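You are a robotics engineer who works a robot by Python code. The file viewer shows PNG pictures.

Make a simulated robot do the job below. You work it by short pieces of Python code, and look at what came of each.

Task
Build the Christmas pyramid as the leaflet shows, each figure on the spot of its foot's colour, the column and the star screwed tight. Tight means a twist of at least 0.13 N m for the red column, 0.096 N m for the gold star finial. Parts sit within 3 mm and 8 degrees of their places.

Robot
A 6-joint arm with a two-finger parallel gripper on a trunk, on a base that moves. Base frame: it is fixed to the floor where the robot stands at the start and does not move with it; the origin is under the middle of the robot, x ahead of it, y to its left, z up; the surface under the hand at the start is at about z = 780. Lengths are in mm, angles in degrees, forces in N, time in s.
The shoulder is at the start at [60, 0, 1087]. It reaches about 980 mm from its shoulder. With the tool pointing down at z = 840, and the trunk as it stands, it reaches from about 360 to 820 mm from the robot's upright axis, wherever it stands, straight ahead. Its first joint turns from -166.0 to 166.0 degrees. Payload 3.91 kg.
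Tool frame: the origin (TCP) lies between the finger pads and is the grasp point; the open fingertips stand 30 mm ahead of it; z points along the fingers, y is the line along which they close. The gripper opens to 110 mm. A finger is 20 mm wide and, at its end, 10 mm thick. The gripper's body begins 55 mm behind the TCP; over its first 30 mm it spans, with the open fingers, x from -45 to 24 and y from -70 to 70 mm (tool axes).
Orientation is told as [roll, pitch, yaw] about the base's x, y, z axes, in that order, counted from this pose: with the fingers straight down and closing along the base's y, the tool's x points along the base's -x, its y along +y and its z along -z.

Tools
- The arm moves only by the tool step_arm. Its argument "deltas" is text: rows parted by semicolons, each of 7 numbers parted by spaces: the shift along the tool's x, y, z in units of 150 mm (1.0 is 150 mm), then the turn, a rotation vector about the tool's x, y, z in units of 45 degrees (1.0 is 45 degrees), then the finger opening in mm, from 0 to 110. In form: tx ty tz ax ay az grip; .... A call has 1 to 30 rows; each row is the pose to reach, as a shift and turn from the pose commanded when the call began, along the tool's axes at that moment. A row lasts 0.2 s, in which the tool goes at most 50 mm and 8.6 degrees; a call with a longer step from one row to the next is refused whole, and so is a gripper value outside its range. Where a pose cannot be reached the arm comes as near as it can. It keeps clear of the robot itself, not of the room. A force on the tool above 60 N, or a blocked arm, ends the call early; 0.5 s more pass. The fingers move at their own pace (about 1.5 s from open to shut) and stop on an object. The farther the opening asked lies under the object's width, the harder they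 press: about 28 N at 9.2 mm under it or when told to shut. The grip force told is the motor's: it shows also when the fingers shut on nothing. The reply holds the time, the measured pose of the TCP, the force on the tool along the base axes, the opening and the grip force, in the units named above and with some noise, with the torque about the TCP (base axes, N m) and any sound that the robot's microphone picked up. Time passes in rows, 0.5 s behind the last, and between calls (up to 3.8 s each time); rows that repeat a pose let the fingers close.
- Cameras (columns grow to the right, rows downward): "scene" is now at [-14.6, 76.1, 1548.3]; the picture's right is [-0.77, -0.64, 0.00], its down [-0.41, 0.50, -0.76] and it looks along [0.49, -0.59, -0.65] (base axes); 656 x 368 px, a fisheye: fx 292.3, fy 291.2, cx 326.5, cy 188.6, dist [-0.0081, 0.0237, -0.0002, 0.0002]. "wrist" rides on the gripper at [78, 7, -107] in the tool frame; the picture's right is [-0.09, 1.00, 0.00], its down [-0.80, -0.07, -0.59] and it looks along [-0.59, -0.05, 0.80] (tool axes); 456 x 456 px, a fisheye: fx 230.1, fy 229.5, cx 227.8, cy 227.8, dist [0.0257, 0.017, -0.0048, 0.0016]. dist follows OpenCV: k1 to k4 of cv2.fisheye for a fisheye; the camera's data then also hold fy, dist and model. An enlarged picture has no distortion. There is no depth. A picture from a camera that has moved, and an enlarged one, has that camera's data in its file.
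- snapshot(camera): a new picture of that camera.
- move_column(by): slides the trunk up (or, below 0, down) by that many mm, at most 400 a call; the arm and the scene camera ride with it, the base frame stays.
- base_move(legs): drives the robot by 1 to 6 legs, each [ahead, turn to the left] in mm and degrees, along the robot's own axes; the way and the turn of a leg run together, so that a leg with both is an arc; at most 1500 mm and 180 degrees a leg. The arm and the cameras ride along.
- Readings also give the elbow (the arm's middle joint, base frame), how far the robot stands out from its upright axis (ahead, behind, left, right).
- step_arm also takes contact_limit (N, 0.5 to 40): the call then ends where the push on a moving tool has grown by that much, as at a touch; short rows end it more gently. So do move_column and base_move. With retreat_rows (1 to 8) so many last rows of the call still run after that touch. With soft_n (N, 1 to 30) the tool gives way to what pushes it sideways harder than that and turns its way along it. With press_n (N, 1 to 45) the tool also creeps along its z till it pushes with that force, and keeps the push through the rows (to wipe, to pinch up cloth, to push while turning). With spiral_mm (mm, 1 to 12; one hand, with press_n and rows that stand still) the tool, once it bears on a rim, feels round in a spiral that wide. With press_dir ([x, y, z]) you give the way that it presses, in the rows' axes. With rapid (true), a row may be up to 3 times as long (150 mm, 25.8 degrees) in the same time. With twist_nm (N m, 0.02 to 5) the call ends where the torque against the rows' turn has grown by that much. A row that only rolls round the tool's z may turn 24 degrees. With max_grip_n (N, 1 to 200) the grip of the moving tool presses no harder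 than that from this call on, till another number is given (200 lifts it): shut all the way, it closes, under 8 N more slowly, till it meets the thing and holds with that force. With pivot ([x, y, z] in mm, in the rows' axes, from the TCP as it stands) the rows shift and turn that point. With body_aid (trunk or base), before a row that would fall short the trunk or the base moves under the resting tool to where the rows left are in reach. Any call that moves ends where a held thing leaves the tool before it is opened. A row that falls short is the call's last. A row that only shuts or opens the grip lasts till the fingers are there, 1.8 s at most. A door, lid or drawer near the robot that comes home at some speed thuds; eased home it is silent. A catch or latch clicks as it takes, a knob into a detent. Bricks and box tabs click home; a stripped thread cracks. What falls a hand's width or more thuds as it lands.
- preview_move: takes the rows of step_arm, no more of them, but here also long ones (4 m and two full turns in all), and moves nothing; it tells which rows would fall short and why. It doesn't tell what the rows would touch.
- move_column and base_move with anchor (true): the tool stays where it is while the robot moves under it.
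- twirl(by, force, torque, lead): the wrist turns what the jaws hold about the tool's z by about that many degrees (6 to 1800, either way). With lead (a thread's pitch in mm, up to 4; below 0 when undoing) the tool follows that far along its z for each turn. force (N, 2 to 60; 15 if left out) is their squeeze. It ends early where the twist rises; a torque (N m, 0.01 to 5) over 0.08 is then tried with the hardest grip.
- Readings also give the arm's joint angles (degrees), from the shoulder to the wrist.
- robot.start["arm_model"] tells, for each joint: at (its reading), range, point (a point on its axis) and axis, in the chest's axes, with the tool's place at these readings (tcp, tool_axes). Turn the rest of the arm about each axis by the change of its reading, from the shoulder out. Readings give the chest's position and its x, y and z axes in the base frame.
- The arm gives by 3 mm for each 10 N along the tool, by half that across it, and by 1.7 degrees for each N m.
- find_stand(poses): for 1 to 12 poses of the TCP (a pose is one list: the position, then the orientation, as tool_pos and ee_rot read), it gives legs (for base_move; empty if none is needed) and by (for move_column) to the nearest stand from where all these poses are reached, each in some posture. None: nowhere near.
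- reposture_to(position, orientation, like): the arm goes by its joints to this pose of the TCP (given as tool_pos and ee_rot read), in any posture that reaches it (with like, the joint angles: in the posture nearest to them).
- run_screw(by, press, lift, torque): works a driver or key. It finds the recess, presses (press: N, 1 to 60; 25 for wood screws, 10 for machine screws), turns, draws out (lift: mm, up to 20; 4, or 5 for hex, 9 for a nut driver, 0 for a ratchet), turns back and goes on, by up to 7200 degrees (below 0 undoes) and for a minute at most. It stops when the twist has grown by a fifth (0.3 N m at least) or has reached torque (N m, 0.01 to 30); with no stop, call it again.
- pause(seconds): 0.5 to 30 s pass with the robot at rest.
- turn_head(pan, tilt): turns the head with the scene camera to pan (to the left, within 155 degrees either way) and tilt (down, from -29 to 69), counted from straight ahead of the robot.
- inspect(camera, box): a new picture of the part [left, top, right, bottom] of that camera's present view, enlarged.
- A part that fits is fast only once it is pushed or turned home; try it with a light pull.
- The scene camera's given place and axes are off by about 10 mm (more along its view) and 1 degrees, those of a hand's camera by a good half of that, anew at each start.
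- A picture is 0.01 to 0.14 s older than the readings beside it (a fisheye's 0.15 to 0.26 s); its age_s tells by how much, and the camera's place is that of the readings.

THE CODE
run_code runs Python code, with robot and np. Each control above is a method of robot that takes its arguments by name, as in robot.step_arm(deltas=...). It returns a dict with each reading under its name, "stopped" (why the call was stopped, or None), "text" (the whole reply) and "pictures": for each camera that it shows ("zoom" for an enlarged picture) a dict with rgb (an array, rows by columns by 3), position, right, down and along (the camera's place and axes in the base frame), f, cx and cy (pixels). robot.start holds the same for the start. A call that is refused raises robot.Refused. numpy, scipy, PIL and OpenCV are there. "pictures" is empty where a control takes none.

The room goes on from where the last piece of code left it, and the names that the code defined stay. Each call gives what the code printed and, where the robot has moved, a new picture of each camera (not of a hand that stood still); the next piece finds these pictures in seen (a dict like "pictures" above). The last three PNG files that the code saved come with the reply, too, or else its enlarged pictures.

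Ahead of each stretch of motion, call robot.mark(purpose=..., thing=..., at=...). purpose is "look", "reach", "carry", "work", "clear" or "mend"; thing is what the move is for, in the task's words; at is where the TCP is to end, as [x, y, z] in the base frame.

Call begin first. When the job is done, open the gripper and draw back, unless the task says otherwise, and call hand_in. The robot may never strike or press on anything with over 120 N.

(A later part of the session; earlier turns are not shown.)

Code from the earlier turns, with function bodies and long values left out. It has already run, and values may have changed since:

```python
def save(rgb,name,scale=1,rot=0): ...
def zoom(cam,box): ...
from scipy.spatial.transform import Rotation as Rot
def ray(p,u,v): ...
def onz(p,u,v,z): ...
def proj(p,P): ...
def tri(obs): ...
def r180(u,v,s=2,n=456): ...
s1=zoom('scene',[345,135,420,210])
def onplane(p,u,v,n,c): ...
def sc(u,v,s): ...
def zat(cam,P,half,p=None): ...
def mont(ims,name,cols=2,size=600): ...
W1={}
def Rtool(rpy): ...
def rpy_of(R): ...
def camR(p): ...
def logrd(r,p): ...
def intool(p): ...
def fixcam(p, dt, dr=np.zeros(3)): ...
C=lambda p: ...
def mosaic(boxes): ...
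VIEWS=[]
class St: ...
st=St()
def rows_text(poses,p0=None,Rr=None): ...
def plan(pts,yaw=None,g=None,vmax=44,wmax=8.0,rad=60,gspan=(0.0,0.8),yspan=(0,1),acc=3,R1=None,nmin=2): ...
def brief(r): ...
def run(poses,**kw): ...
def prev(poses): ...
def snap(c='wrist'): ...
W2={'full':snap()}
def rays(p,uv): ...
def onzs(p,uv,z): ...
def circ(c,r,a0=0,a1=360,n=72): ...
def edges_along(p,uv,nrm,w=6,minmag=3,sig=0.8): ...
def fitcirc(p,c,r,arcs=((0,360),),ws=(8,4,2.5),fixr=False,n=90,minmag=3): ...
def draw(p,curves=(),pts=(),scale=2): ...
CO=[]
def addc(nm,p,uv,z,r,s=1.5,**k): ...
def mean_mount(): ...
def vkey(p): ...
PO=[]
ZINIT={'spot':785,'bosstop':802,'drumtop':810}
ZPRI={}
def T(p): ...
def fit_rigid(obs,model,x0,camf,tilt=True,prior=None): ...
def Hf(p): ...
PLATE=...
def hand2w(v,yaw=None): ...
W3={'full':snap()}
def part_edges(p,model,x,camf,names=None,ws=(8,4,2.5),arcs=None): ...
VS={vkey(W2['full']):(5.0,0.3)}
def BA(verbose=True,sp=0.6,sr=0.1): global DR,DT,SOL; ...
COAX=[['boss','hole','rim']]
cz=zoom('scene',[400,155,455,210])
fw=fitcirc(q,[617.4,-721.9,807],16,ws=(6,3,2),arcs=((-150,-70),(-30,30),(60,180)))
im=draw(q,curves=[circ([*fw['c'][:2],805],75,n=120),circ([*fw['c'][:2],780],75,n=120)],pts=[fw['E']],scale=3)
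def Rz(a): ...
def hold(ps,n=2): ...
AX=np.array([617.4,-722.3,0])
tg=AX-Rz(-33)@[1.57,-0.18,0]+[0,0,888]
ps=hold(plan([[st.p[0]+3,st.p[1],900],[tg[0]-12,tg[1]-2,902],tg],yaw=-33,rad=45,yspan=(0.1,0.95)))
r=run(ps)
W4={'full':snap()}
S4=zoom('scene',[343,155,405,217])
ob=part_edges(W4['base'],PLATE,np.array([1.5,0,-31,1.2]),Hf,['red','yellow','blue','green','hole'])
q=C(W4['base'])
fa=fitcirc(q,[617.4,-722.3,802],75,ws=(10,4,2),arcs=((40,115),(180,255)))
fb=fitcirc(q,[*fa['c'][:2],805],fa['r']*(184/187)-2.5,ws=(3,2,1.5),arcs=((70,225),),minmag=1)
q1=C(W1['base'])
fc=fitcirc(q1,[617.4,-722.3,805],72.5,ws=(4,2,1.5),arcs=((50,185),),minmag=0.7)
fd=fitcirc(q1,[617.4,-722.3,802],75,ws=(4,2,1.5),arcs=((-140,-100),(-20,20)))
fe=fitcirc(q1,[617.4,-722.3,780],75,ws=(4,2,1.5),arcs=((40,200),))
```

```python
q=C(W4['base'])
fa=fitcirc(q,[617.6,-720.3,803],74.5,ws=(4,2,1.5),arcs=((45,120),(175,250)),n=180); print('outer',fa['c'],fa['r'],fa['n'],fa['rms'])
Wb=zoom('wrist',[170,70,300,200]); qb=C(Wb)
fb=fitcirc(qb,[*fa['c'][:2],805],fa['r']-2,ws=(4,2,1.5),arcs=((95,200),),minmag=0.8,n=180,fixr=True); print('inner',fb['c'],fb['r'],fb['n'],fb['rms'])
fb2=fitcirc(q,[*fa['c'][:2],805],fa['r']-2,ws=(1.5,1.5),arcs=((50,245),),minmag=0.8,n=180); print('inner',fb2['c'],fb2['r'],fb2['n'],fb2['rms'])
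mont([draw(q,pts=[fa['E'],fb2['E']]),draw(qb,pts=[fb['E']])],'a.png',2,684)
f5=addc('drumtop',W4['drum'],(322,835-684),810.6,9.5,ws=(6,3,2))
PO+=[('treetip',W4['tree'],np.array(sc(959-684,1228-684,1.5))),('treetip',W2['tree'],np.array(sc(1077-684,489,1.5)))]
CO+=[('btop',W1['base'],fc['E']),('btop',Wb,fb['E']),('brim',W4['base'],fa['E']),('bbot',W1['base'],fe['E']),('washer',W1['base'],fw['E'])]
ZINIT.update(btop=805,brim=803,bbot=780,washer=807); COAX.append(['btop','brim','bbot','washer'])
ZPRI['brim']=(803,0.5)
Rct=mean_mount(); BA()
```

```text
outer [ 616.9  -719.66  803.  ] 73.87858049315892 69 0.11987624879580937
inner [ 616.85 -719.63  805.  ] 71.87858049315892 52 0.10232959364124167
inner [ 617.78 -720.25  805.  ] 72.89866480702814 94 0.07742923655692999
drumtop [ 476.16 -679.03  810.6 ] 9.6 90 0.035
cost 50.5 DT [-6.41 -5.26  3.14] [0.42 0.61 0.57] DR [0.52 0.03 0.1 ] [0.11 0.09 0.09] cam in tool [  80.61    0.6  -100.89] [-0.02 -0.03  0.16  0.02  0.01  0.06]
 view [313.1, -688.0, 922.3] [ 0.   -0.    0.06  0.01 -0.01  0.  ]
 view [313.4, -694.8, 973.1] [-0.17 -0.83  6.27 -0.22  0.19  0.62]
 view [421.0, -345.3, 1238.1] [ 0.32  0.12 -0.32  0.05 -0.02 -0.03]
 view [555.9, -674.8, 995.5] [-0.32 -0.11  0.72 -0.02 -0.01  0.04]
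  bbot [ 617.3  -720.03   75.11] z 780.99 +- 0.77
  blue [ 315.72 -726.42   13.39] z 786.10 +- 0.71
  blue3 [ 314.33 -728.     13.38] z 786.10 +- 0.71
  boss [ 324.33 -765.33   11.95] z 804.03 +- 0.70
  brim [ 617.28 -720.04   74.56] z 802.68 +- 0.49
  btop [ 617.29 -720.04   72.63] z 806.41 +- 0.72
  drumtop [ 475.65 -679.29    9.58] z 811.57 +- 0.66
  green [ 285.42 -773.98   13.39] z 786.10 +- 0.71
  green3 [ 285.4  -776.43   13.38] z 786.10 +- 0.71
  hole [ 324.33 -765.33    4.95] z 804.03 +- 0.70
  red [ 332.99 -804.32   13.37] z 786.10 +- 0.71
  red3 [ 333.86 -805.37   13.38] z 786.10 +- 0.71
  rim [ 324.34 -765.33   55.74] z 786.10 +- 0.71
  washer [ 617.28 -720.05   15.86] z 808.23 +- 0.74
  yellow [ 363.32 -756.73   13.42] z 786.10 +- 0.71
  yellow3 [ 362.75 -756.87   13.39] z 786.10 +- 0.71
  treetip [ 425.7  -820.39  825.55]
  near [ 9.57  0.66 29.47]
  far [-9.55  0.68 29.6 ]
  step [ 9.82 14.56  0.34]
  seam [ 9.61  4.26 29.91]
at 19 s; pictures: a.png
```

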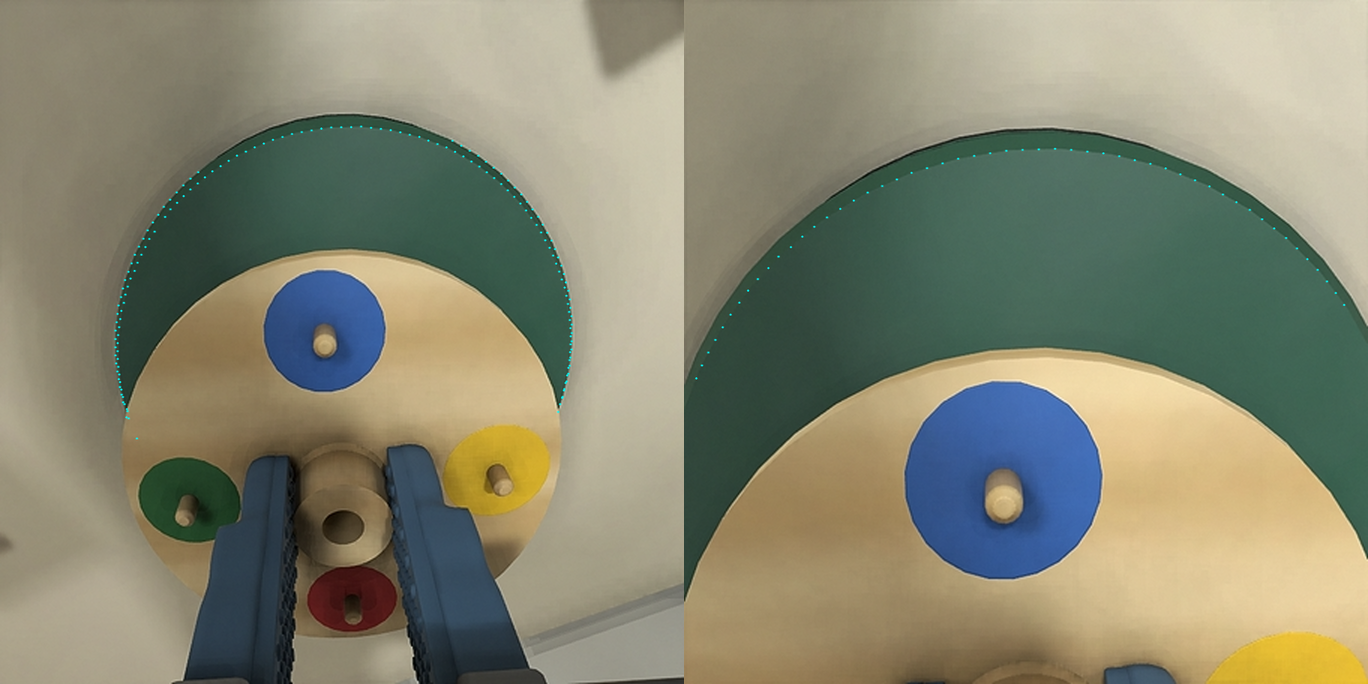

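```python
BASE={'btop':(0,0,0,72.8),'brim':(0,0,-3.7,74.75)}
obb=[('btop',Wb,fb['E']),('brim',W4['base'],fa['E'])]
xb,e=fit_rigid(obb,BASE,[617,-720,806,0],C,False,prior=lambda x:[x[3]]); print('base',xb,e)
xp,e=fit_rigid(ob,PLATE,[617,-720,858,-32],C,True); print('plate',xp,e)
print('hand frame',fit_rigid(obb,BASE,[0,0,-82,0],Hf,False,prior=lambda x:[x[3]]),fit_rigid(ob,PLATE,[0,0,-31,0],Hf))
def tool_from_cam(p):
    q=C(p); Rw=camR(q)@st.Rcam.T; return q['position']-Rw@st.tcam, rpy_of(Rw)
print('tool by camera',tool_from_cam(W4['full']),tool_from_cam(W3['full']),tool_from_cam(W1['full']))
q1=SOL['cam'](W1['base'])
for nm,uv in [('tip',(671,950)),('shoulder',(677,897))]:
    o,d=ray(q1,*sc(*uv,3)); t=((np.array([617.29,-720.04])-o[:2])@d[:2])/(d[:2]@d[:2]); print(nm,o+t*d)
```

```text
base [ 617.69 -720.01  805.06   -0.  ] 0.09664790834271521
plate [ 618.59 -724.1   858.81  -31.94   -0.13   -0.09] 0.07378169319406352
hand frame (array([ -1.71,   2.87, -84.06,   0.  ]), 0.0985212444056964) (array([  1.42,  -0.09, -30.36,   1.24,  -0.02,  -0.  ]), 0.07378169321936796)
tool by camera (array([ 617.4 , -723.18,  889.16]), array([ -0.04,  -0.14, -33.18])) (array([ 323.95, -765.43,  815.92]), array([  0.03,  -0.12, -77.09])) (array([ 467.62, -408.09, 1131.73]), array([  0.15,  -0.14, -48.65]))
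tip [ 617.22 -720.08  841.42]
shoulder [ 617.27 -720.05  831.15]
at 19 s; pictures: none, as the robot has not moved
```

```python
I=lambda p:p
sp_=[]
for n,uv in [('yellow',(315,371)),('blue',(466,459)),('green',(574,361))]:
    f=fitcirc(S4,onz(S4,*sc(*uv,1.3),858.8),13.4,ws=(4,2)); sp_.append((n,S4,f['E'])); print(n,f['c'],f['r'],f['rms'])
xs,e=fit_rigid(sp_,PLATE,[617,-720,858,-32],I,False,prior=lambda x:[(x[2]-858.8)*100]); print(xs,e)
f=fitcirc(S4,[xs[0],xs[1]+4,780],75,ws=(6,3,2),arcs=((70,220),)); print('bottom',f['c'],f['r'],f['rms'])
f2=fitcirc(S4,[xs[0],xs[1]+4,805],72.8,ws=(2,2),arcs=((70,220),),minmag=0.8); print('top',f2['c'],f2['r'],f2['rms'])
save(draw(S4,pts=[f['E'],f2['E']]+[o[2] for o in sp_]),'a.png')
```

```text
yellow [ 635.79 -690.58  858.8 ] 13.306849275961753 0.08449835648592044
blue [ 581.42 -704.15  858.8 ] 13.3287600585152 0.08087073508214365
green [ 594.74 -759.    858.8 ] 13.336904859030156 0.0816838605946999
[ 615.41 -724.78  858.8   -31.09] 0.20582899355638817
bottom [ 614.11 -721.26  780.  ] 75.10215910987927 0.09026787766582677
top [ 614.66 -721.51  805.  ] 72.76771667487057 0.1062875705636068
at 19 s; pictures: a.png
```

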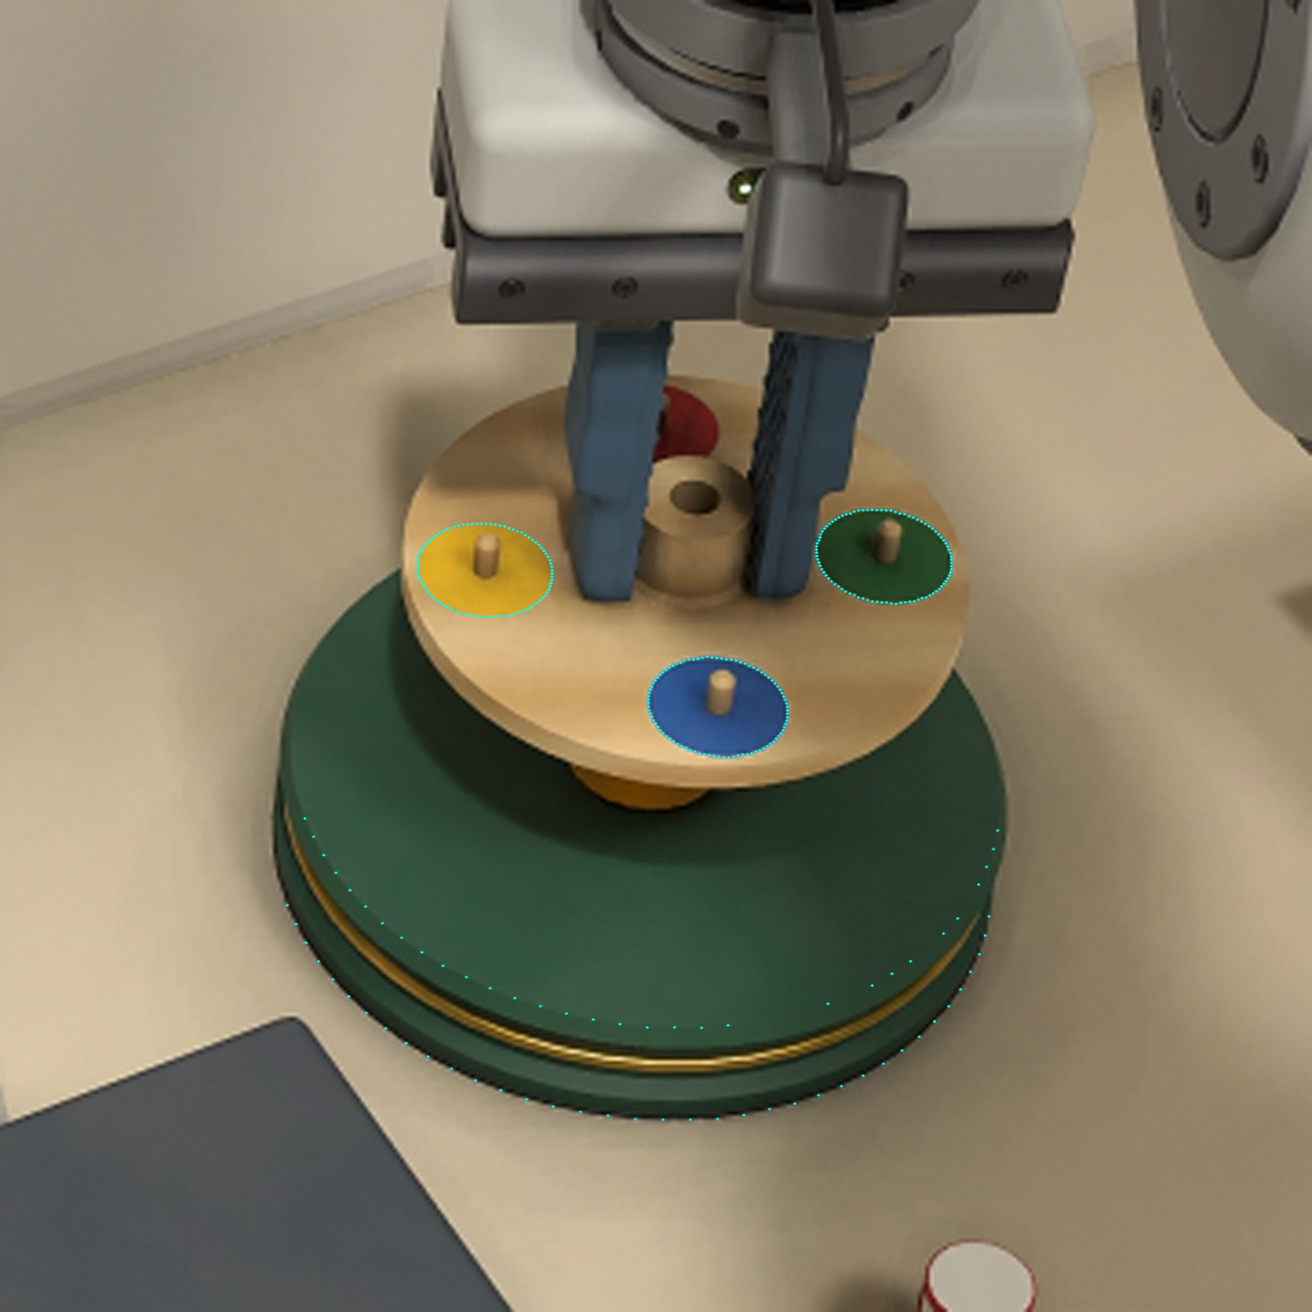

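```python
def sync(r,bias=np.zeros(3)):
    st.p=np.array(r['tool_pos'],float)-bias
p0=st.p.copy(); c=p0+[-0.9,3.85,0]
ps=[(p0+[-0.6,2.6,-3],st.R,10),(c+[0,0,-7],st.R,10)]+[(c+[0,0,-d],st.R,10) for d in (11,15,19,23,27,32,37,41,44,46.5,48.5,50,51)]
r=run(ps,contact_limit=8)
W5=zoom('wrist',[140,125,340,325]); print(tool_from_cam(W5)); save(W5['rgb'],'a.png',2)
S5=zoom('scene',[343,155,405,217]); save(S5['rgb'],'b.png',1.3)
```

```text
t 20.8 pos [616.0, -717.6, 868.6] rot [0.0, -0.2, -32.7] F [-0.2, -0.8, 0.9] T [0.01, -0.03, -0.03] w 22.9 gf 28.5 stopped stopped in row 8: the force on the tool changed by as much as was asked; the commanded pose now lies on the row's line, as far along as the tool got
  > joints allow a turn about the tool's z of: [170.0, -170.0]
  > stopped in row 8: the force on the tool changed by as much as was asked; the commanded pose now lies on the row's line, as far along as the tool got
  cmd [ 615.28 -717.44  837.  ] [  0.   0. -33.] meas-cmd [ 0.72 -0.16 31.6 ] q [-16.6, 59.8, 0.0, 65.2, 0.0, 54.8, 0.7]
(array([ 617.48, -718.11,  869.65]), array([  0.03,  -0.21, -32.69]))
at 21 s; pictures: scene, wrist, a.png, b.png
```

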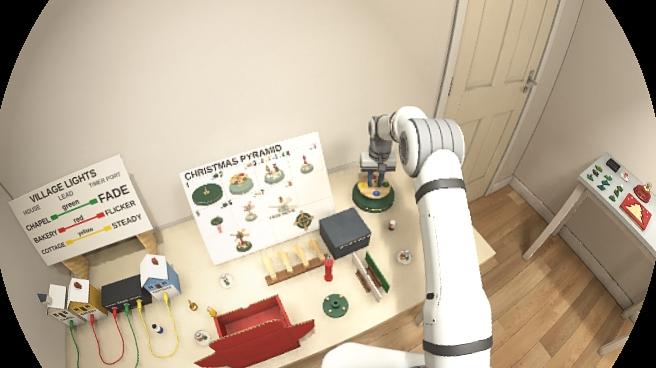

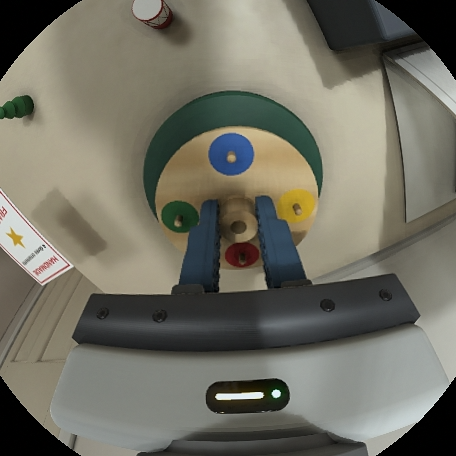

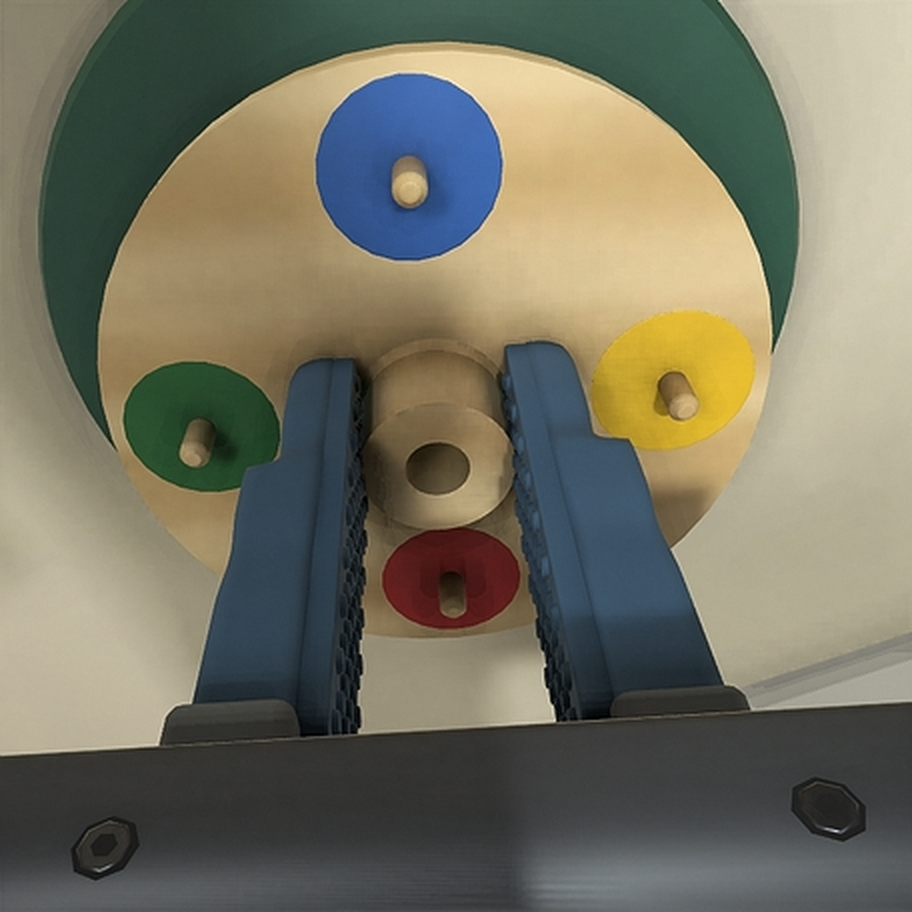

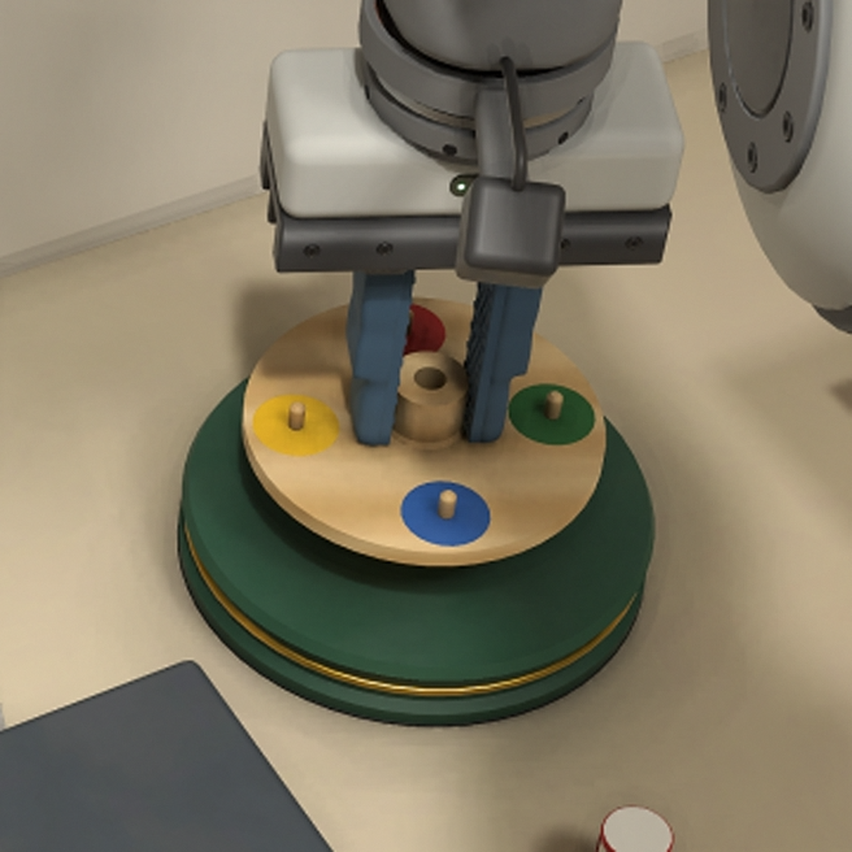

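```python
st.p=np.array([615.28,-717.44,867.3])
W5b=zoom('wrist',[130,70,340,280]); q=C(W5b)
fa5=fitcirc(q,[617.6,-720.3,801.4],74.75,ws=(6,3,1.5),arcs=((30,120),(175,265)),n=180); print('outer',fa5['c'],fa5['r'],fa5['n'],fa5['rms'])
Wb5=zoom('wrist',[170,70,300,200]); qb=C(Wb5)
fb5=fitcirc(qb,[*fa5['c'][:2],805.1],fa5['r']-1.95,ws=(3,2,1.5),arcs=((95,200),),minmag=0.8,n=180,fixr=True); print('inner',fb5['c'],fb5['r'],fb5['n'],fb5['rms'])
ob5=part_edges(W5,PLATE,np.array([1.4,0,-30.4,1.2]),Hf,['red','yellow','blue','green','hole'])
obb5=[('btop',Wb5,fb5['E']),('brim',W5b,fa5['E'])]
xb,e=fit_rigid(obb5,BASE,[617,-720,806,0],C,False,prior=lambda x:[x[3]]); print('base',xb,e)
xp,e=fit_rigid(ob5,PLATE,[617,-720,838,-32],C,True); print('plate',xp,e)
print('hand frame',fit_rigid(obb5,BASE,[0,0,-62,0],Hf,False,prior=lambda x:[x[3]]),fit_rigid(ob5,PLATE,[0,0,-31,0],Hf))
sp5=[]
for n,uv in [('yellow',(295,425)),('blue',(446,513)),('green',(551,414))]:
    f=fitcirc(S5,onz(S5,*sc(*uv,1.3),838.5),13.4,ws=(4,2)); sp5.append((n,S5,f['E'])); print(n,f['c'],f['r'],f['rms'])
xs,e=fit_rigid(sp5,PLATE,[617,-720,838,-32],I,False,prior=lambda x:[(x[2]-838.5)*100]); print(xs,e)
f=fitcirc(S5,[614.1,-721.3,780],75,ws=(3,2),arcs=((70,220),)); print('bottom',f['c'],f['r'],f['rms'])
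mont([draw(q,pts=[fa5['E']]),draw(qb,pts=[fb5['E']])],'a.png',2,684)
```

```text
outer [ 618.08 -720.82  801.4 ] 75.24704021029945 88 0.17574432922488845
inner [ 618.15 -720.87  805.1 ] 73.29704021029944 44 0.042173344473304786
   red [ 41.43   0.75 -30.4 ] 13.43 89 0.088
   yellow [  0.55  39.88 -30.4 ] 13.45 81 0.067
   blue [-38.54  -0.98 -30.4 ] 13.43 90 0.041
   green [  2.37 -40.15 -30.4 ] 13.43 82 0.058
   hole [  1.41  -0.05 -12.4 ] 4.96 90 0.037
base [ 617.67 -720.54  806.25   -0.  ] 0.14660079336702506
plate [ 618.73 -719.02  839.27  -31.45   -0.18   -0.14] 0.06391982314248162
hand frame (array([  1.22,  -1.99, -63.37,  -0.  ]), 0.15772165596174495) (array([  1.43,  -0.1 , -30.38,   1.24,  -0.1 ,  -0.01]), 0.06391982307263008)
yellow [ 635.12 -685.02  838.5 ] 13.323040657134928 0.0732389682887741
blue [ 580.83 -699.01  838.5 ] 13.345224945561222 0.07635961050478865
green [ 594.66 -753.85  838.5 ] 13.345838894945668 0.0972316807117237
[ 615.03 -719.4   838.5   -30.58] 0.19212883201919176
bottom [ 613.97 -721.43  780.  ] 75.17506884307949 0.09878952334300282
at 21 s; pictures: a.png
```

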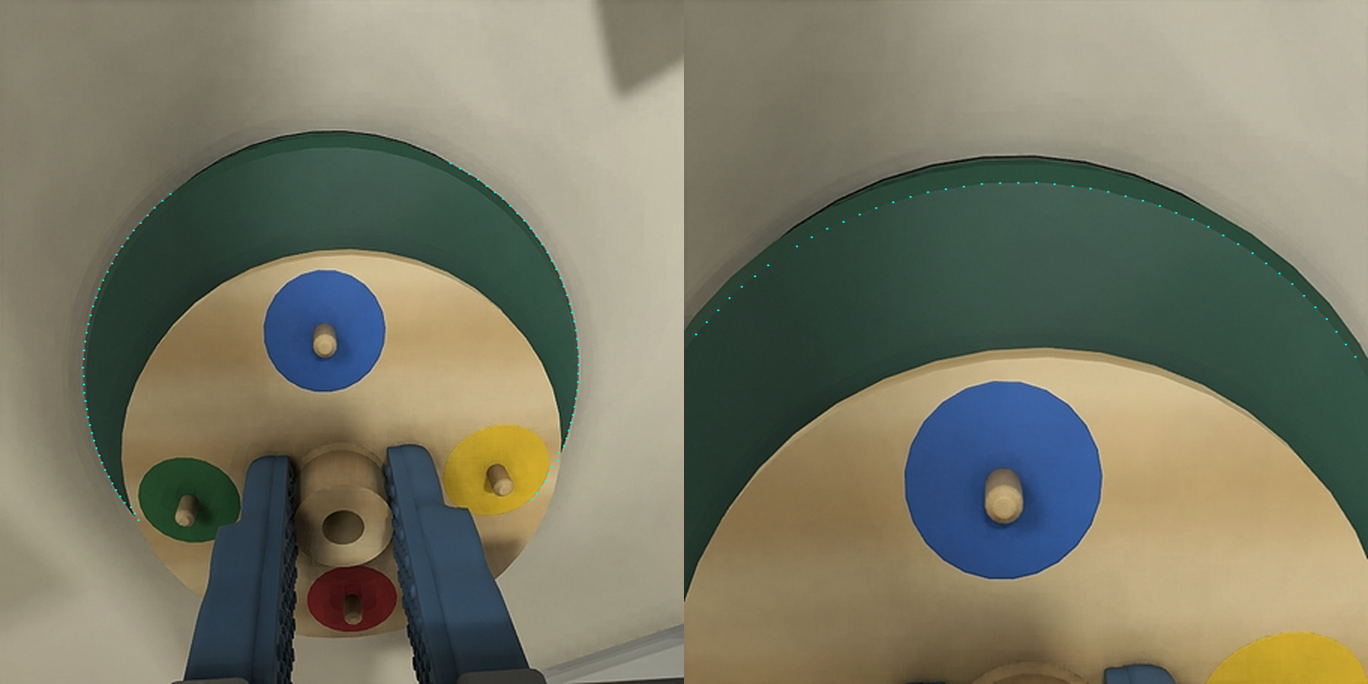

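```python
p0=st.p.copy(); c=p0+[-0.9,-1.6,0]
ps=[(c+[0,0,0.3],st.R,10),(c+[0,0,-1],st.R,10)]+[(c+[0,0,-d],st.R,10) for d in (3,6,10,14,18,22,25,27,29,31)]
r=run(ps,contact_limit=8)
W6=zoom('wrist',[140,125,340,325]); print(tool_from_cam(W6)); save(W6['rgb'],'a.png',2)
S6=zoom('scene',[343,155,405,217]); save(S6['rgb'],'b.png',1.3)
```

```text
t 23.8 pos [614.9, -718.7, 843.3] rot [0.0, -0.1, -32.7] F [-0.2, 1.0, 0.8] T [0.02, -0.01, 0.03] w 22.9 gf 27.7 stopped stopped in row 12: the force on the tool changed by as much as was asked; the commanded pose now lies on the row's line, as far along as the tool got
  > joints allow a turn about the tool's z of: [170.0, -170.0]
  > stopped in row 12: the force on the tool changed by as much as was asked; the commanded pose now lies on the row's line, as far along as the tool got
  cmd [ 614.38 -719.04  836.3 ] [  0.   0. -33.] meas-cmd [0.52 0.34 7.  ] q [-16.5, 62.0, 0.0, 64.9, 0.0, 53.0, 0.6]
(array([ 615.65, -719.45,  844.53]), array([  0.  ,  -0.12, -32.76]))
at 24 s; pictures: scene, wrist, a.png, b.png
```

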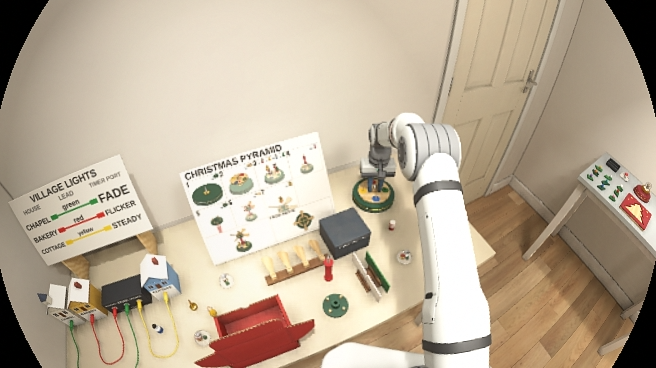

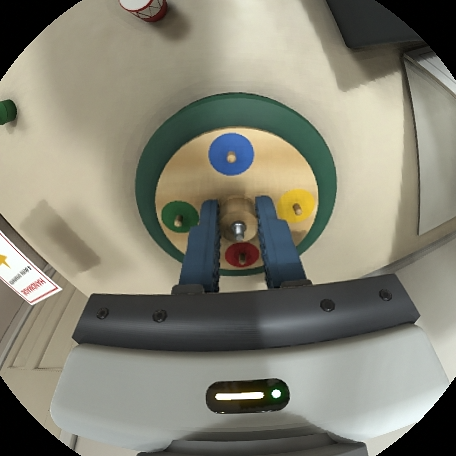

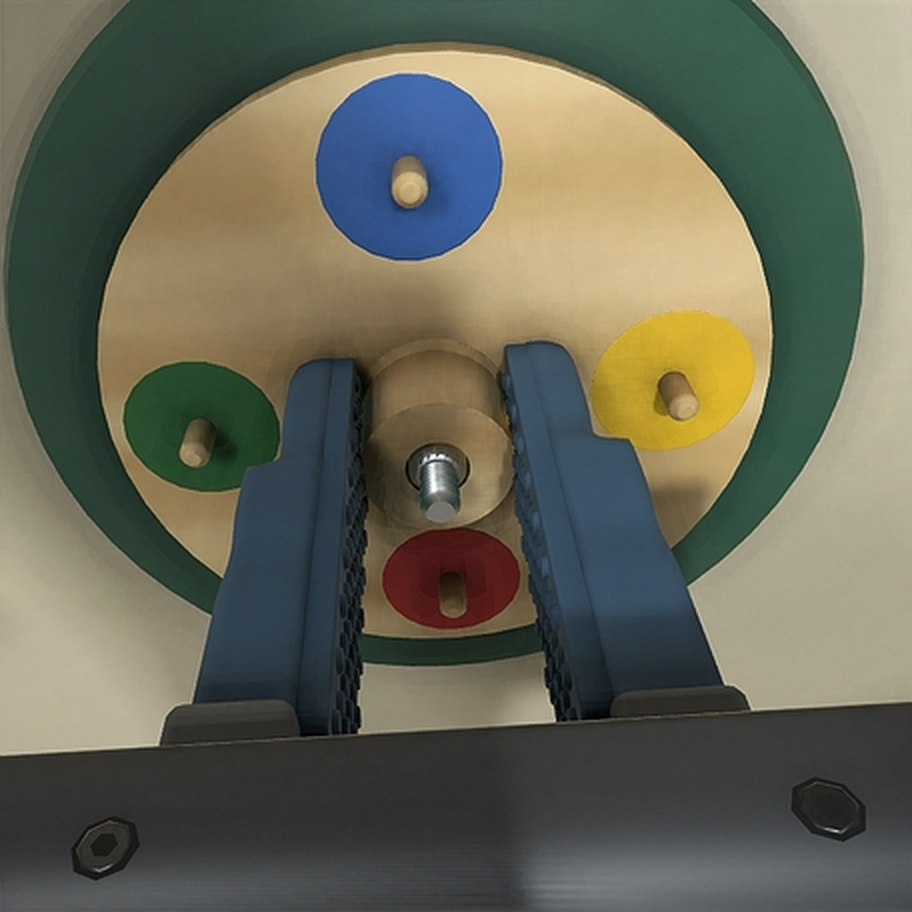

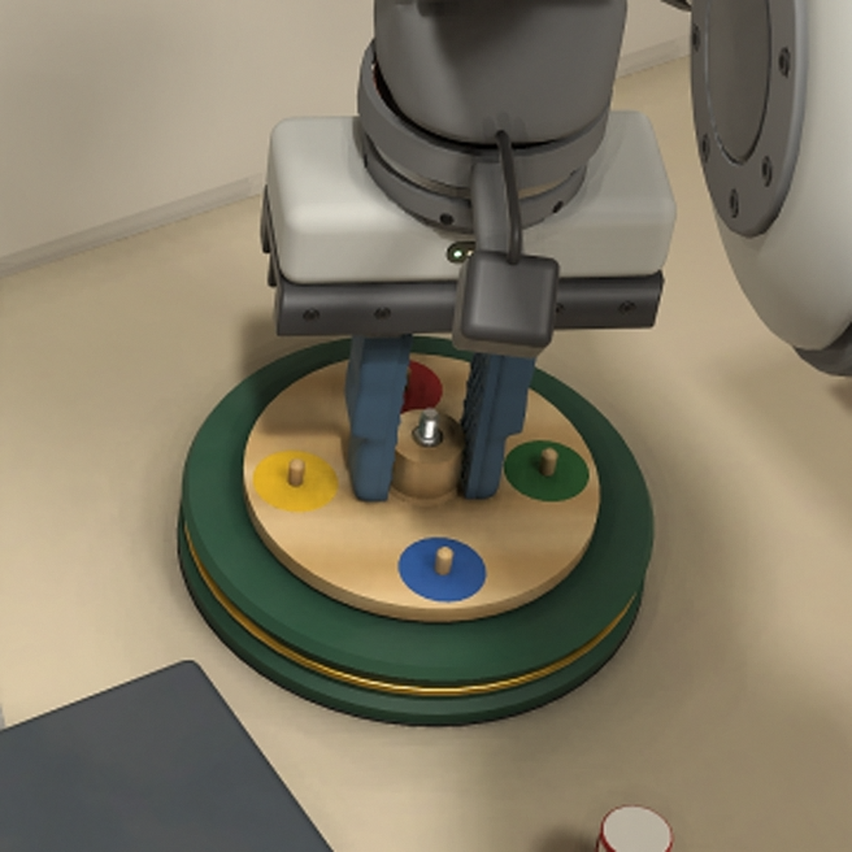

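```python
def plan(pts,yaw=None,g=None,vmax=44,wmax=8.0,rad=60,gspan=(0.0,0.8),yspan=(0,1),acc=3,dec=4,R1=None,nmin=2,start=None):
    """rounded polyline from the commanded pose through pts; eased speed; yaw and opening change on the way"""
    sp,sR,sg=(st.p,st.R,st.g) if start is None else start
    P=[np.array(sp,float)]+[np.array(p,float) for p in pts]
    D=[P[0]]
    for i in range(1,len(P)-1):
        a,b,c=P[i-1],P[i],P[i+1]; la=np.linalg.norm(b-a); lc=np.linalg.norm(c-b)
        rr=rad[i-1] if isinstance(rad,(list,tuple)) else rad
        ra=min(rr,la*(0.5 if i>1 else 0.8)); rc=min(rr,lc*(0.5 if i<len(P)-2 else 0.8))
        s=b+(a-b)/la*ra; e=b+(c-b)/lc*rc
        for t in np.linspace(0,1,20): D.append((1-t)**2*s+2*t*(1-t)*b+t*t*e)
    D.append(P[-1]); D=np.array(D)
    S=np.r_[0,np.cumsum(np.linalg.norm(np.diff(D,axis=0),axis=1))]; L=S[-1]
    if R1 is None: R1=sR if yaw is None else Rtool([0,0,yaw])
    rv=Rot.from_matrix(R1@sR.T).as_rotvec(degrees=True)
    ang=np.linalg.norm(rv); g1=sg if g is None else g
    for n in range(nmin,200):
        w=np.array([min(1,(k+0.7)/acc,((n-k-0.3)/dec)**1.4) for k in range(n)]); s=np.cumsum(w)/w.sum()
        f=np.clip((s-yspan[0])/(yspan[1]-yspan[0]),0,1)
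        if np.max(np.diff(np.r_[0,s]))*L<=vmax and np.max(np.diff(np.r_[0,f]))*ang<=wmax: break
    out=[]
    for sk,fk in zip(s,f):
        p=np.array([np.interp(sk*L,S,D[:,j]) for j in range(3)]) if L>1e-6 else P[-1]
        gf=np.clip((sk-gspan[0])/(gspan[1]-gspan[0]),0,1)
        out.append((p,Rot.from_rotvec(rv*fk,degrees=True).as_matrix()@sR,sg+(g1-sg)*gf))
    return out
def show(ps):
    for p,R,g in ps: print('   ',p,round(rpy_of(R)[2],1),round(g,1))
st.p=np.array([614.38,-719.04,842.5])
x6=fit_rigid(part_edges(W6,PLATE,np.array([1.4,0,-30.4,1.2]),Hf,['red','yellow','blue','green']),PLATE,[617,-720,813,-32],C,True); print(x6)
robot.mark(purpose='clear',thing='turntable plate',at=[614,-719,880])
s0=(st.p,st.R,35)
DRUM=np.array([475.3,-679.0,815.0])
ps=[s0]+plan([[614.4,-719,893],[DRUM[0],DRUM[1],893],DRUM],rad=[30,45],vmax=36,start=s0)
ps=hold(ps,1)
show(ps); prev(ps)
run(ps[:1])
robot.mark(purpose='reach',thing='drum figure',at=DRUM.tolist())
r=run(ps[1:])
Wd=zoom('wrist',[180,150,300,270]); save(Wd['rgb'],'a.png',2); print(tool_from_cam(Wd))
```

```text
red [ 41.43   0.76 -30.4 ] 13.43 89 0.086
   yellow [  0.56  39.88 -30.4 ] 13.45 81 0.066
   blue [-38.53  -0.99 -30.4 ] 13.43 90 0.04
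   green [  2.37 -40.15 -30.4 ] 13.43 82 0.056
(array([ 616.84, -720.35,  814.21,  -31.51,   -0.09,   -0.02]), 0.06530113986526702)
    [ 614.38 -719.04  842.5 ] -33.0 35
    [ 614.38 -719.03  850.06] -33.0 35.0
    [ 614.12 -718.94  868.4 ] -33.0 35.0
    [ 598.91 -714.55  890.85] -33.0 35.0
    [ 568.01 -705.66  893.  ] -33.0 35.0
    [ 536.88 -696.71  893.  ] -33.0 35.0
    [ 505.82 -687.78  891.84] -33.0 35.0
    [ 480.85 -680.6   874.41] -33.0 35.0
    [ 475.3  -679.    846.28] -33.0 35.0
    [ 475.3 -679.   827.6] -33.0 35.0
    [ 475.3  -679.    817.82] -33.0 35.0
    [ 475.3 -679.   815. ] -33.0 35.0
    [ 475.3 -679.   815. ] -33.0 35.0
13 rows: every row is in reach
t 24.3 pos [615.5, -717.7, 844.2] rot [0.0, -0.1, -32.7] F [1.1, 0.1, 1.2] T [0.0, 0.02, 0.03] w 35.0 gf 0.0 stopped None
  > mean force: [-0.27, 0.21, 0.31]
  > joints allow a turn about the tool's z of: [170.0, -170.0]
  cmd [ 614.38 -719.04  842.5 ] [  0.   0. -33.] meas-cmd [1.12 1.34 1.7 ] q [-16.5, 61.9, 0.0, 65.2, 0.0, 52.9, 0.6]
t 26.8 pos [475.3, -679.2, 816.5] rot [0.0, -0.1, -32.7] F [-0.1, -0.2, 0.6] T [0.0, 0.0, -0.01] w 35.0 gf 0.0 stopped None
  > joints allow a turn about the tool's z of: [170.0, -170.0]
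  cmd [ 475.3 -679.   815. ] [  0.   0. -33.] meas-cmd [ 0.  -0.2  1.5] q [-12.2, 49.4, 0.0, 99.6, 0.1, 31.0, -3.7]
(array([ 475.33, -679.98,  815.64]), array([  0.05,  -0.06, -32.73]))
at 27 s; pictures: scene, wrist, a.png
```

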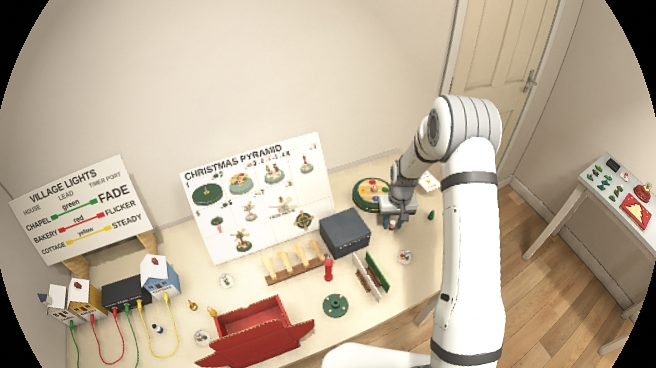

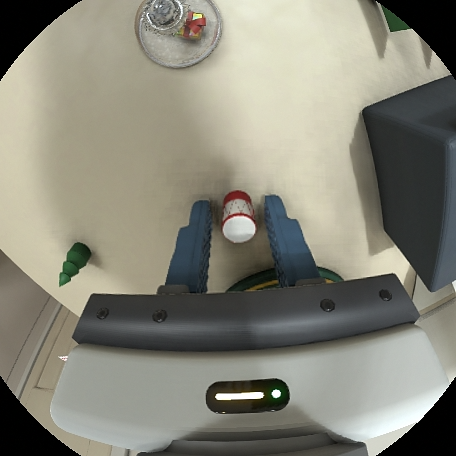

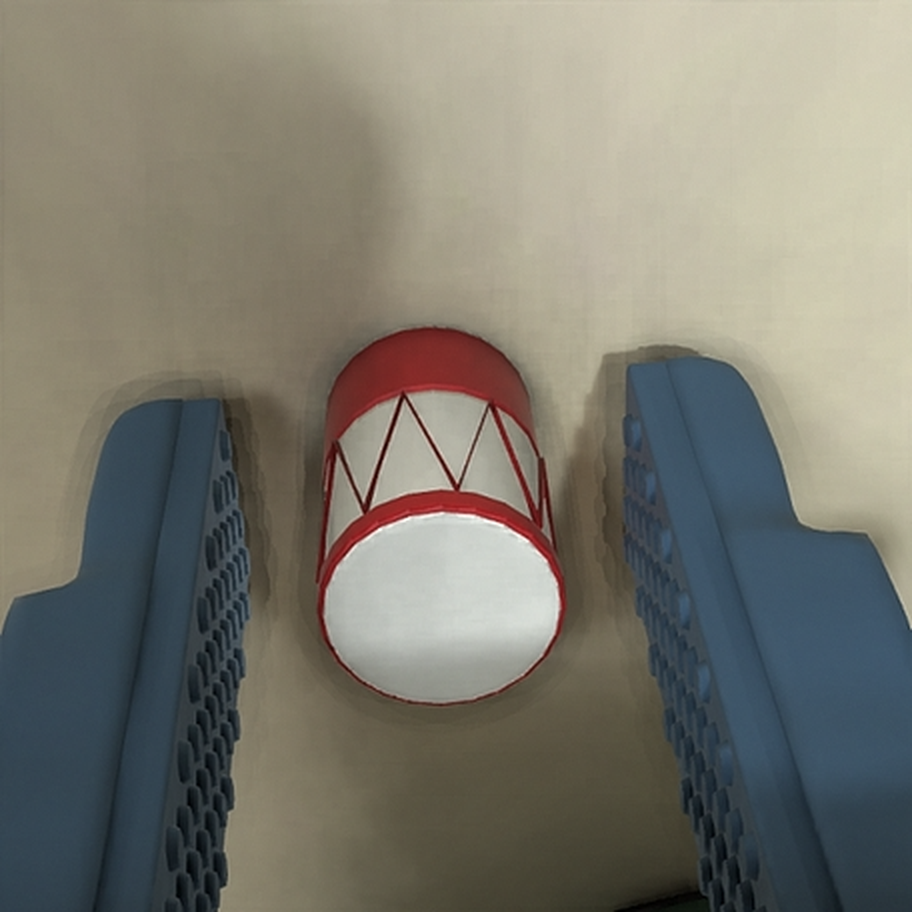

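```python
q=Hf(Wd)
ft=fitcirc(q,[0,0,-4.5],9.6,ws=(8,3,2)); print('top',ft['c'],ft['r'],ft['n'],ft['rms'])
xt,e=fit_rigid([('top',Wd,ft['E'])],{'top':(0,0,0,9.6)},[0,0,-4,0],Hf,False,prior=lambda x:[x[3]]); print(xt,e)
for zz in (-35,-36):
    ff=fitcirc(q,[xt[0],xt[1],zz],10,ws=(6,3,2),arcs=((110,250),)); print('foot',ff['c'],ff['r'],ff['n'],ff['rms'])
Wt=zoom('wrist',[37,225,113,301])
mont([draw(q,pts=[ft['E'],ff['E']]),Wt],'a.png',2,684)
```

```text
top [-2.5   0.18 -4.5 ] 9.342999084114387 90 0.03205533628471324
[-0.36  0.17 -7.39 -0.  ] 0.03273848013895164
foot [ -2.54   0.18 -35.  ] 9.73942450401035 35 0.02250090619408057
foot [ -2.02   0.17 -36.  ] 9.779548137173595 35 0.03314500704346347
at 27 s; pictures: a.png
```

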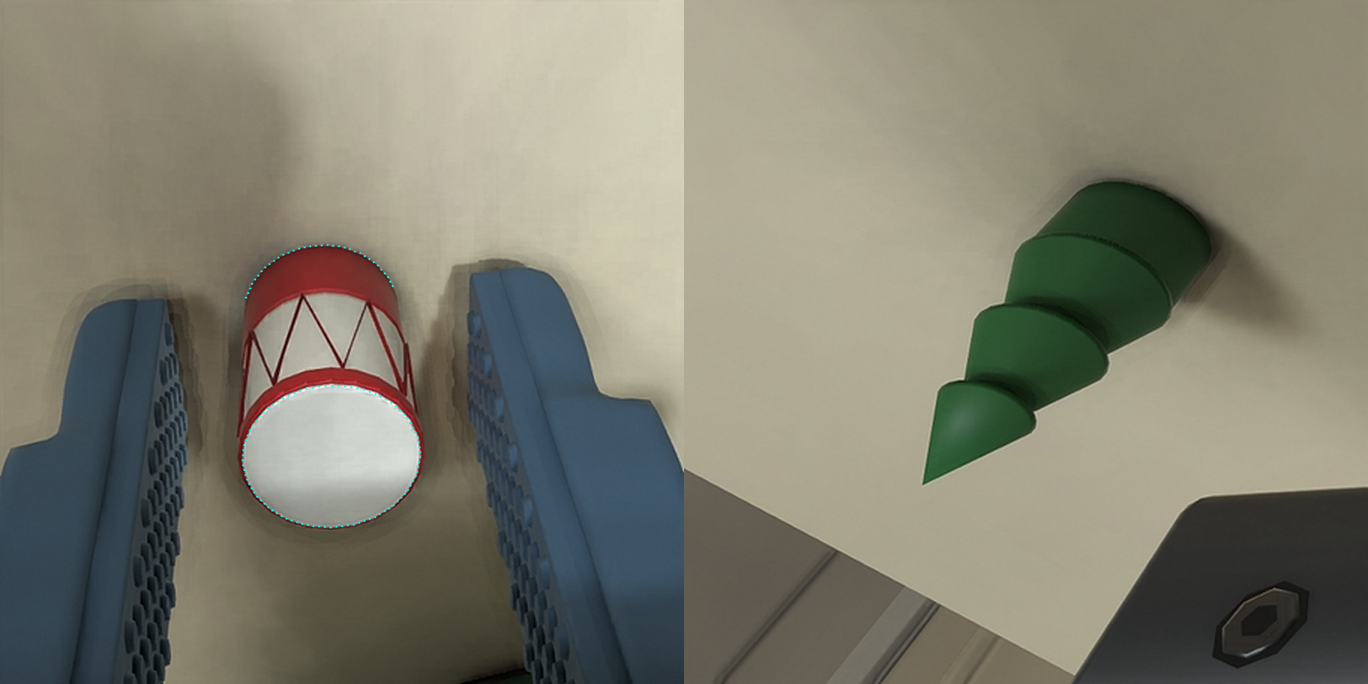

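```python
r=run([(st.p,st.R,8)])
Wd2=zoom('wrist',[180,150,300,270]); print(tool_from_cam(Wd2)); q=Hf(Wd2)
ft=fitcirc(q,[-1,0,-6],9.5,ws=(8,3,2)); print('top',ft['c'],ft['r'],ft['n'],ft['rms'])
xt,e=fit_rigid([('top',Wd2,ft['E'])],{'top':(0,0,0,9.6)},[0,0,-4,0],Hf,False,prior=lambda x:[x[3]]); print(xt,e)
for zz in (-35,-36):
    ff=fitcirc(q,[-1.5,xt[1],zz],10,ws=(8,3,2),arcs=((110,250),)); print('foot',ff['c'],ff['r'],ff['n'],ff['rms'])
Wt2=zoom('wrist',[37,225,113,301])
mont([draw(q,pts=[ft['E'],ff['E']]),Wt2],'a.png',2,684)
```

```text
t 27.6 pos [474.8, -678.8, 816.2] rot [0.0, -0.1, -32.7] F [1.1, -0.6, 0.3] T [0.01, -0.01, -0.01] w 18.7 gf 28.2 stopped None
  > mean force: [0.0, -0.11, 0.06]
  > joints allow a turn about the tool's z of: [170.0, -170.0]
  cmd [ 475.3 -679.   815. ] [  0.   0. -33.] meas-cmd [-0.5  0.2  1.2] q [-12.2, 49.4, 0.0, 99.7, 0.1, 30.9, -3.7]
(array([ 474.82, -679.68,  815.33]), array([  0.05,  -0.06, -32.74]))
top [ 0.37 -0.09 -6.  ] 10.587804102200167 65 0.09497790351213772
[-7.34  0.    4.16  0.  ] 0.08163015506061731
foot [ -0.23  -0.08 -35.  ] 9.840699378111841 35 0.04505055169152121
foot [  0.37  -0.09 -36.  ] 9.9200400359625 35 0.04309299637831958
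at 28 s; pictures: scene, wrist, a.png
```

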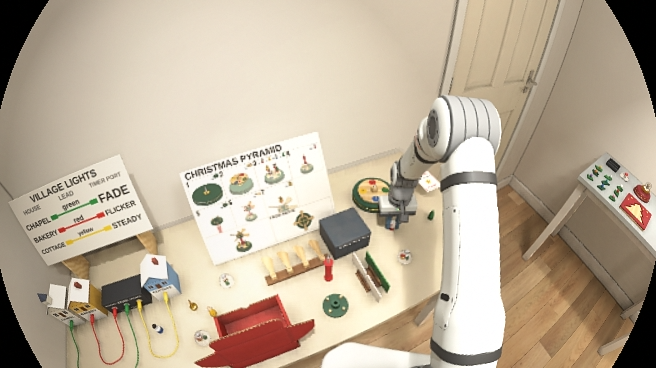

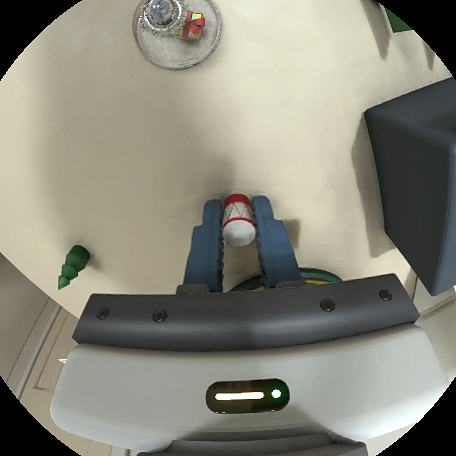

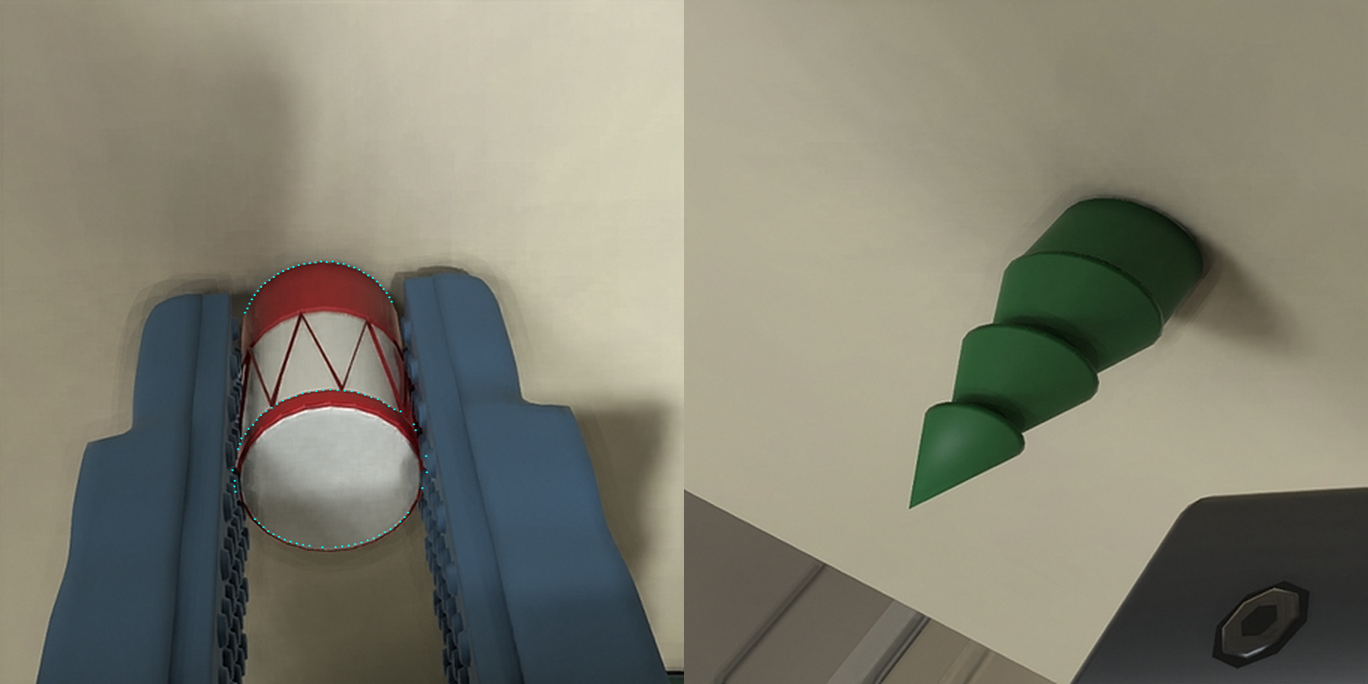

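```python
def fit_at(p,camf,uv_top,uv_bot,r,z0,s,**k):
    q=camf(p); a=onz(q,*sc(*uv_top,s),z0); b=onz(q,*sc(*uv_bot,s),z0)
    return fitcirc(q,(a+b)/2,np.linalg.norm(a-b)/2,**k)
ft=fit_at(Wd2,Hf,(329,405),(332,548),9.6,-4,1.5,ws=(3,2,1.5)); print('top',ft['c'],ft['r'],ft['n'],ft['rms'])
xt,e=fit_rigid([('top',Wd2,ft['E'])],{'top':(0,0,0,9.6)},[0,0,-4,0],Hf,False,prior=lambda x:[x[3]]); print(xt,e)
for zz in (-33.5,-34.5):
    ff=fitcirc(q,[-0.5,xt[1],zz],9.8,ws=(4,3,2),arcs=((110,250),)); print('foot',ff['c'],ff['r'],ff['n'],ff['rms'])
save(draw(q,pts=[ft['E'],ff['E']]),'a.png')
CO.append(('drumtop',Wd2,ft['E'])); PO.append(('treetip',Wt2,np.array(sc(909-684,508,1.5))))
VS[vkey(W4['full'])]=(1.5,0.15)
logrd(st.last,Wd2); Rct=mean_mount(); BA()
```

```text
top [ 0.04 -0.12 -4.  ] 9.587831860003208 90 0.039837913680803826
[ 0.14 -0.13 -4.12 -0.  ] 0.03960661874506378
foot [ -1.12  -0.08 -33.5 ] 9.733621432559717 35 0.044127277712218034
foot [ -0.53  -0.08 -34.5 ] 9.805099068091836 35 0.044682919803247685
cam in tool [  77.1     6.   -105.73] [-27.55 -30.1   91.64]
cost 52.8 DT [-6.36 -5.29  3.24] [0.42 0.6  0.57] DR [ 0.5  -0.02  0.12] [0.1  0.09 0.09] cam in tool [  80.59    0.66 -100.82] [ 0.01 -0.01  0.14  0.01  0.02  0.02]
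 view [313.1, -688.0, 922.3] [-0.   -0.    0.12  0.01 -0.01  0.  ]
 view [313.4, -694.8, 973.1] [-1.02 -1.24  6.41 -0.2   0.17  0.6 ]
 view [413.0, -632.0, 921.8] [ 0.14  0.09  0.21 -0.04  0.02  0.  ]
 view [421.0, -345.3, 1238.1] [ 0.04  0.03 -0.16  0.07 -0.02 -0.06]
 view [555.9, -674.8, 995.5] [-1.15 -0.68  0.85 -0.01 -0.06  0.06]
  bbot [ 616.68 -720.74   75.15] z 780.93 +- 0.78
  blue [ 314.87 -726.91   13.4 ] z 785.97 +- 0.69
  blue3 [ 314.31 -728.12   13.39] z 785.97 +- 0.69
  boss [ 323.46 -765.88   11.97] z 803.91 +- 0.68
  brim [ 616.66 -720.74   74.58] z 802.73 +- 0.48
  btop [ 616.67 -720.74   72.66] z 806.33 +- 0.71
  drumtop [ 474.99 -679.91    9.6 ] z 811.44 +- 0.63
  green [ 284.49 -774.5    13.4 ] z 785.97 +- 0.69
  green3 [ 285.31 -776.6    13.4 ] z 785.97 +- 0.69
  hole [ 323.45 -765.88    4.95] z 803.91 +- 0.68
  red [ 332.08 -804.92   13.39] z 785.97 +- 0.69
  red3 [ 333.81 -805.6    13.4 ] z 785.97 +- 0.69
  rim [ 323.46 -765.88   55.8 ] z 785.97 +- 0.69
  washer [ 616.65 -720.75   15.87] z 808.19 +- 0.74
  yellow [ 362.49 -757.3    13.43] z 785.97 +- 0.69
  yellow3 [ 362.75 -757.05   13.4 ] z 785.97 +- 0.69
  treetip [ 424.91 -821.11  825.38]
  near [ 9.55  0.65 29.5 ]
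  far [-9.56  0.67 29.61]
  step [ 9.79 14.56  0.4 ]
  seam [ 9.57  4.26 29.96]
at 28 s; pictures: a.png
```

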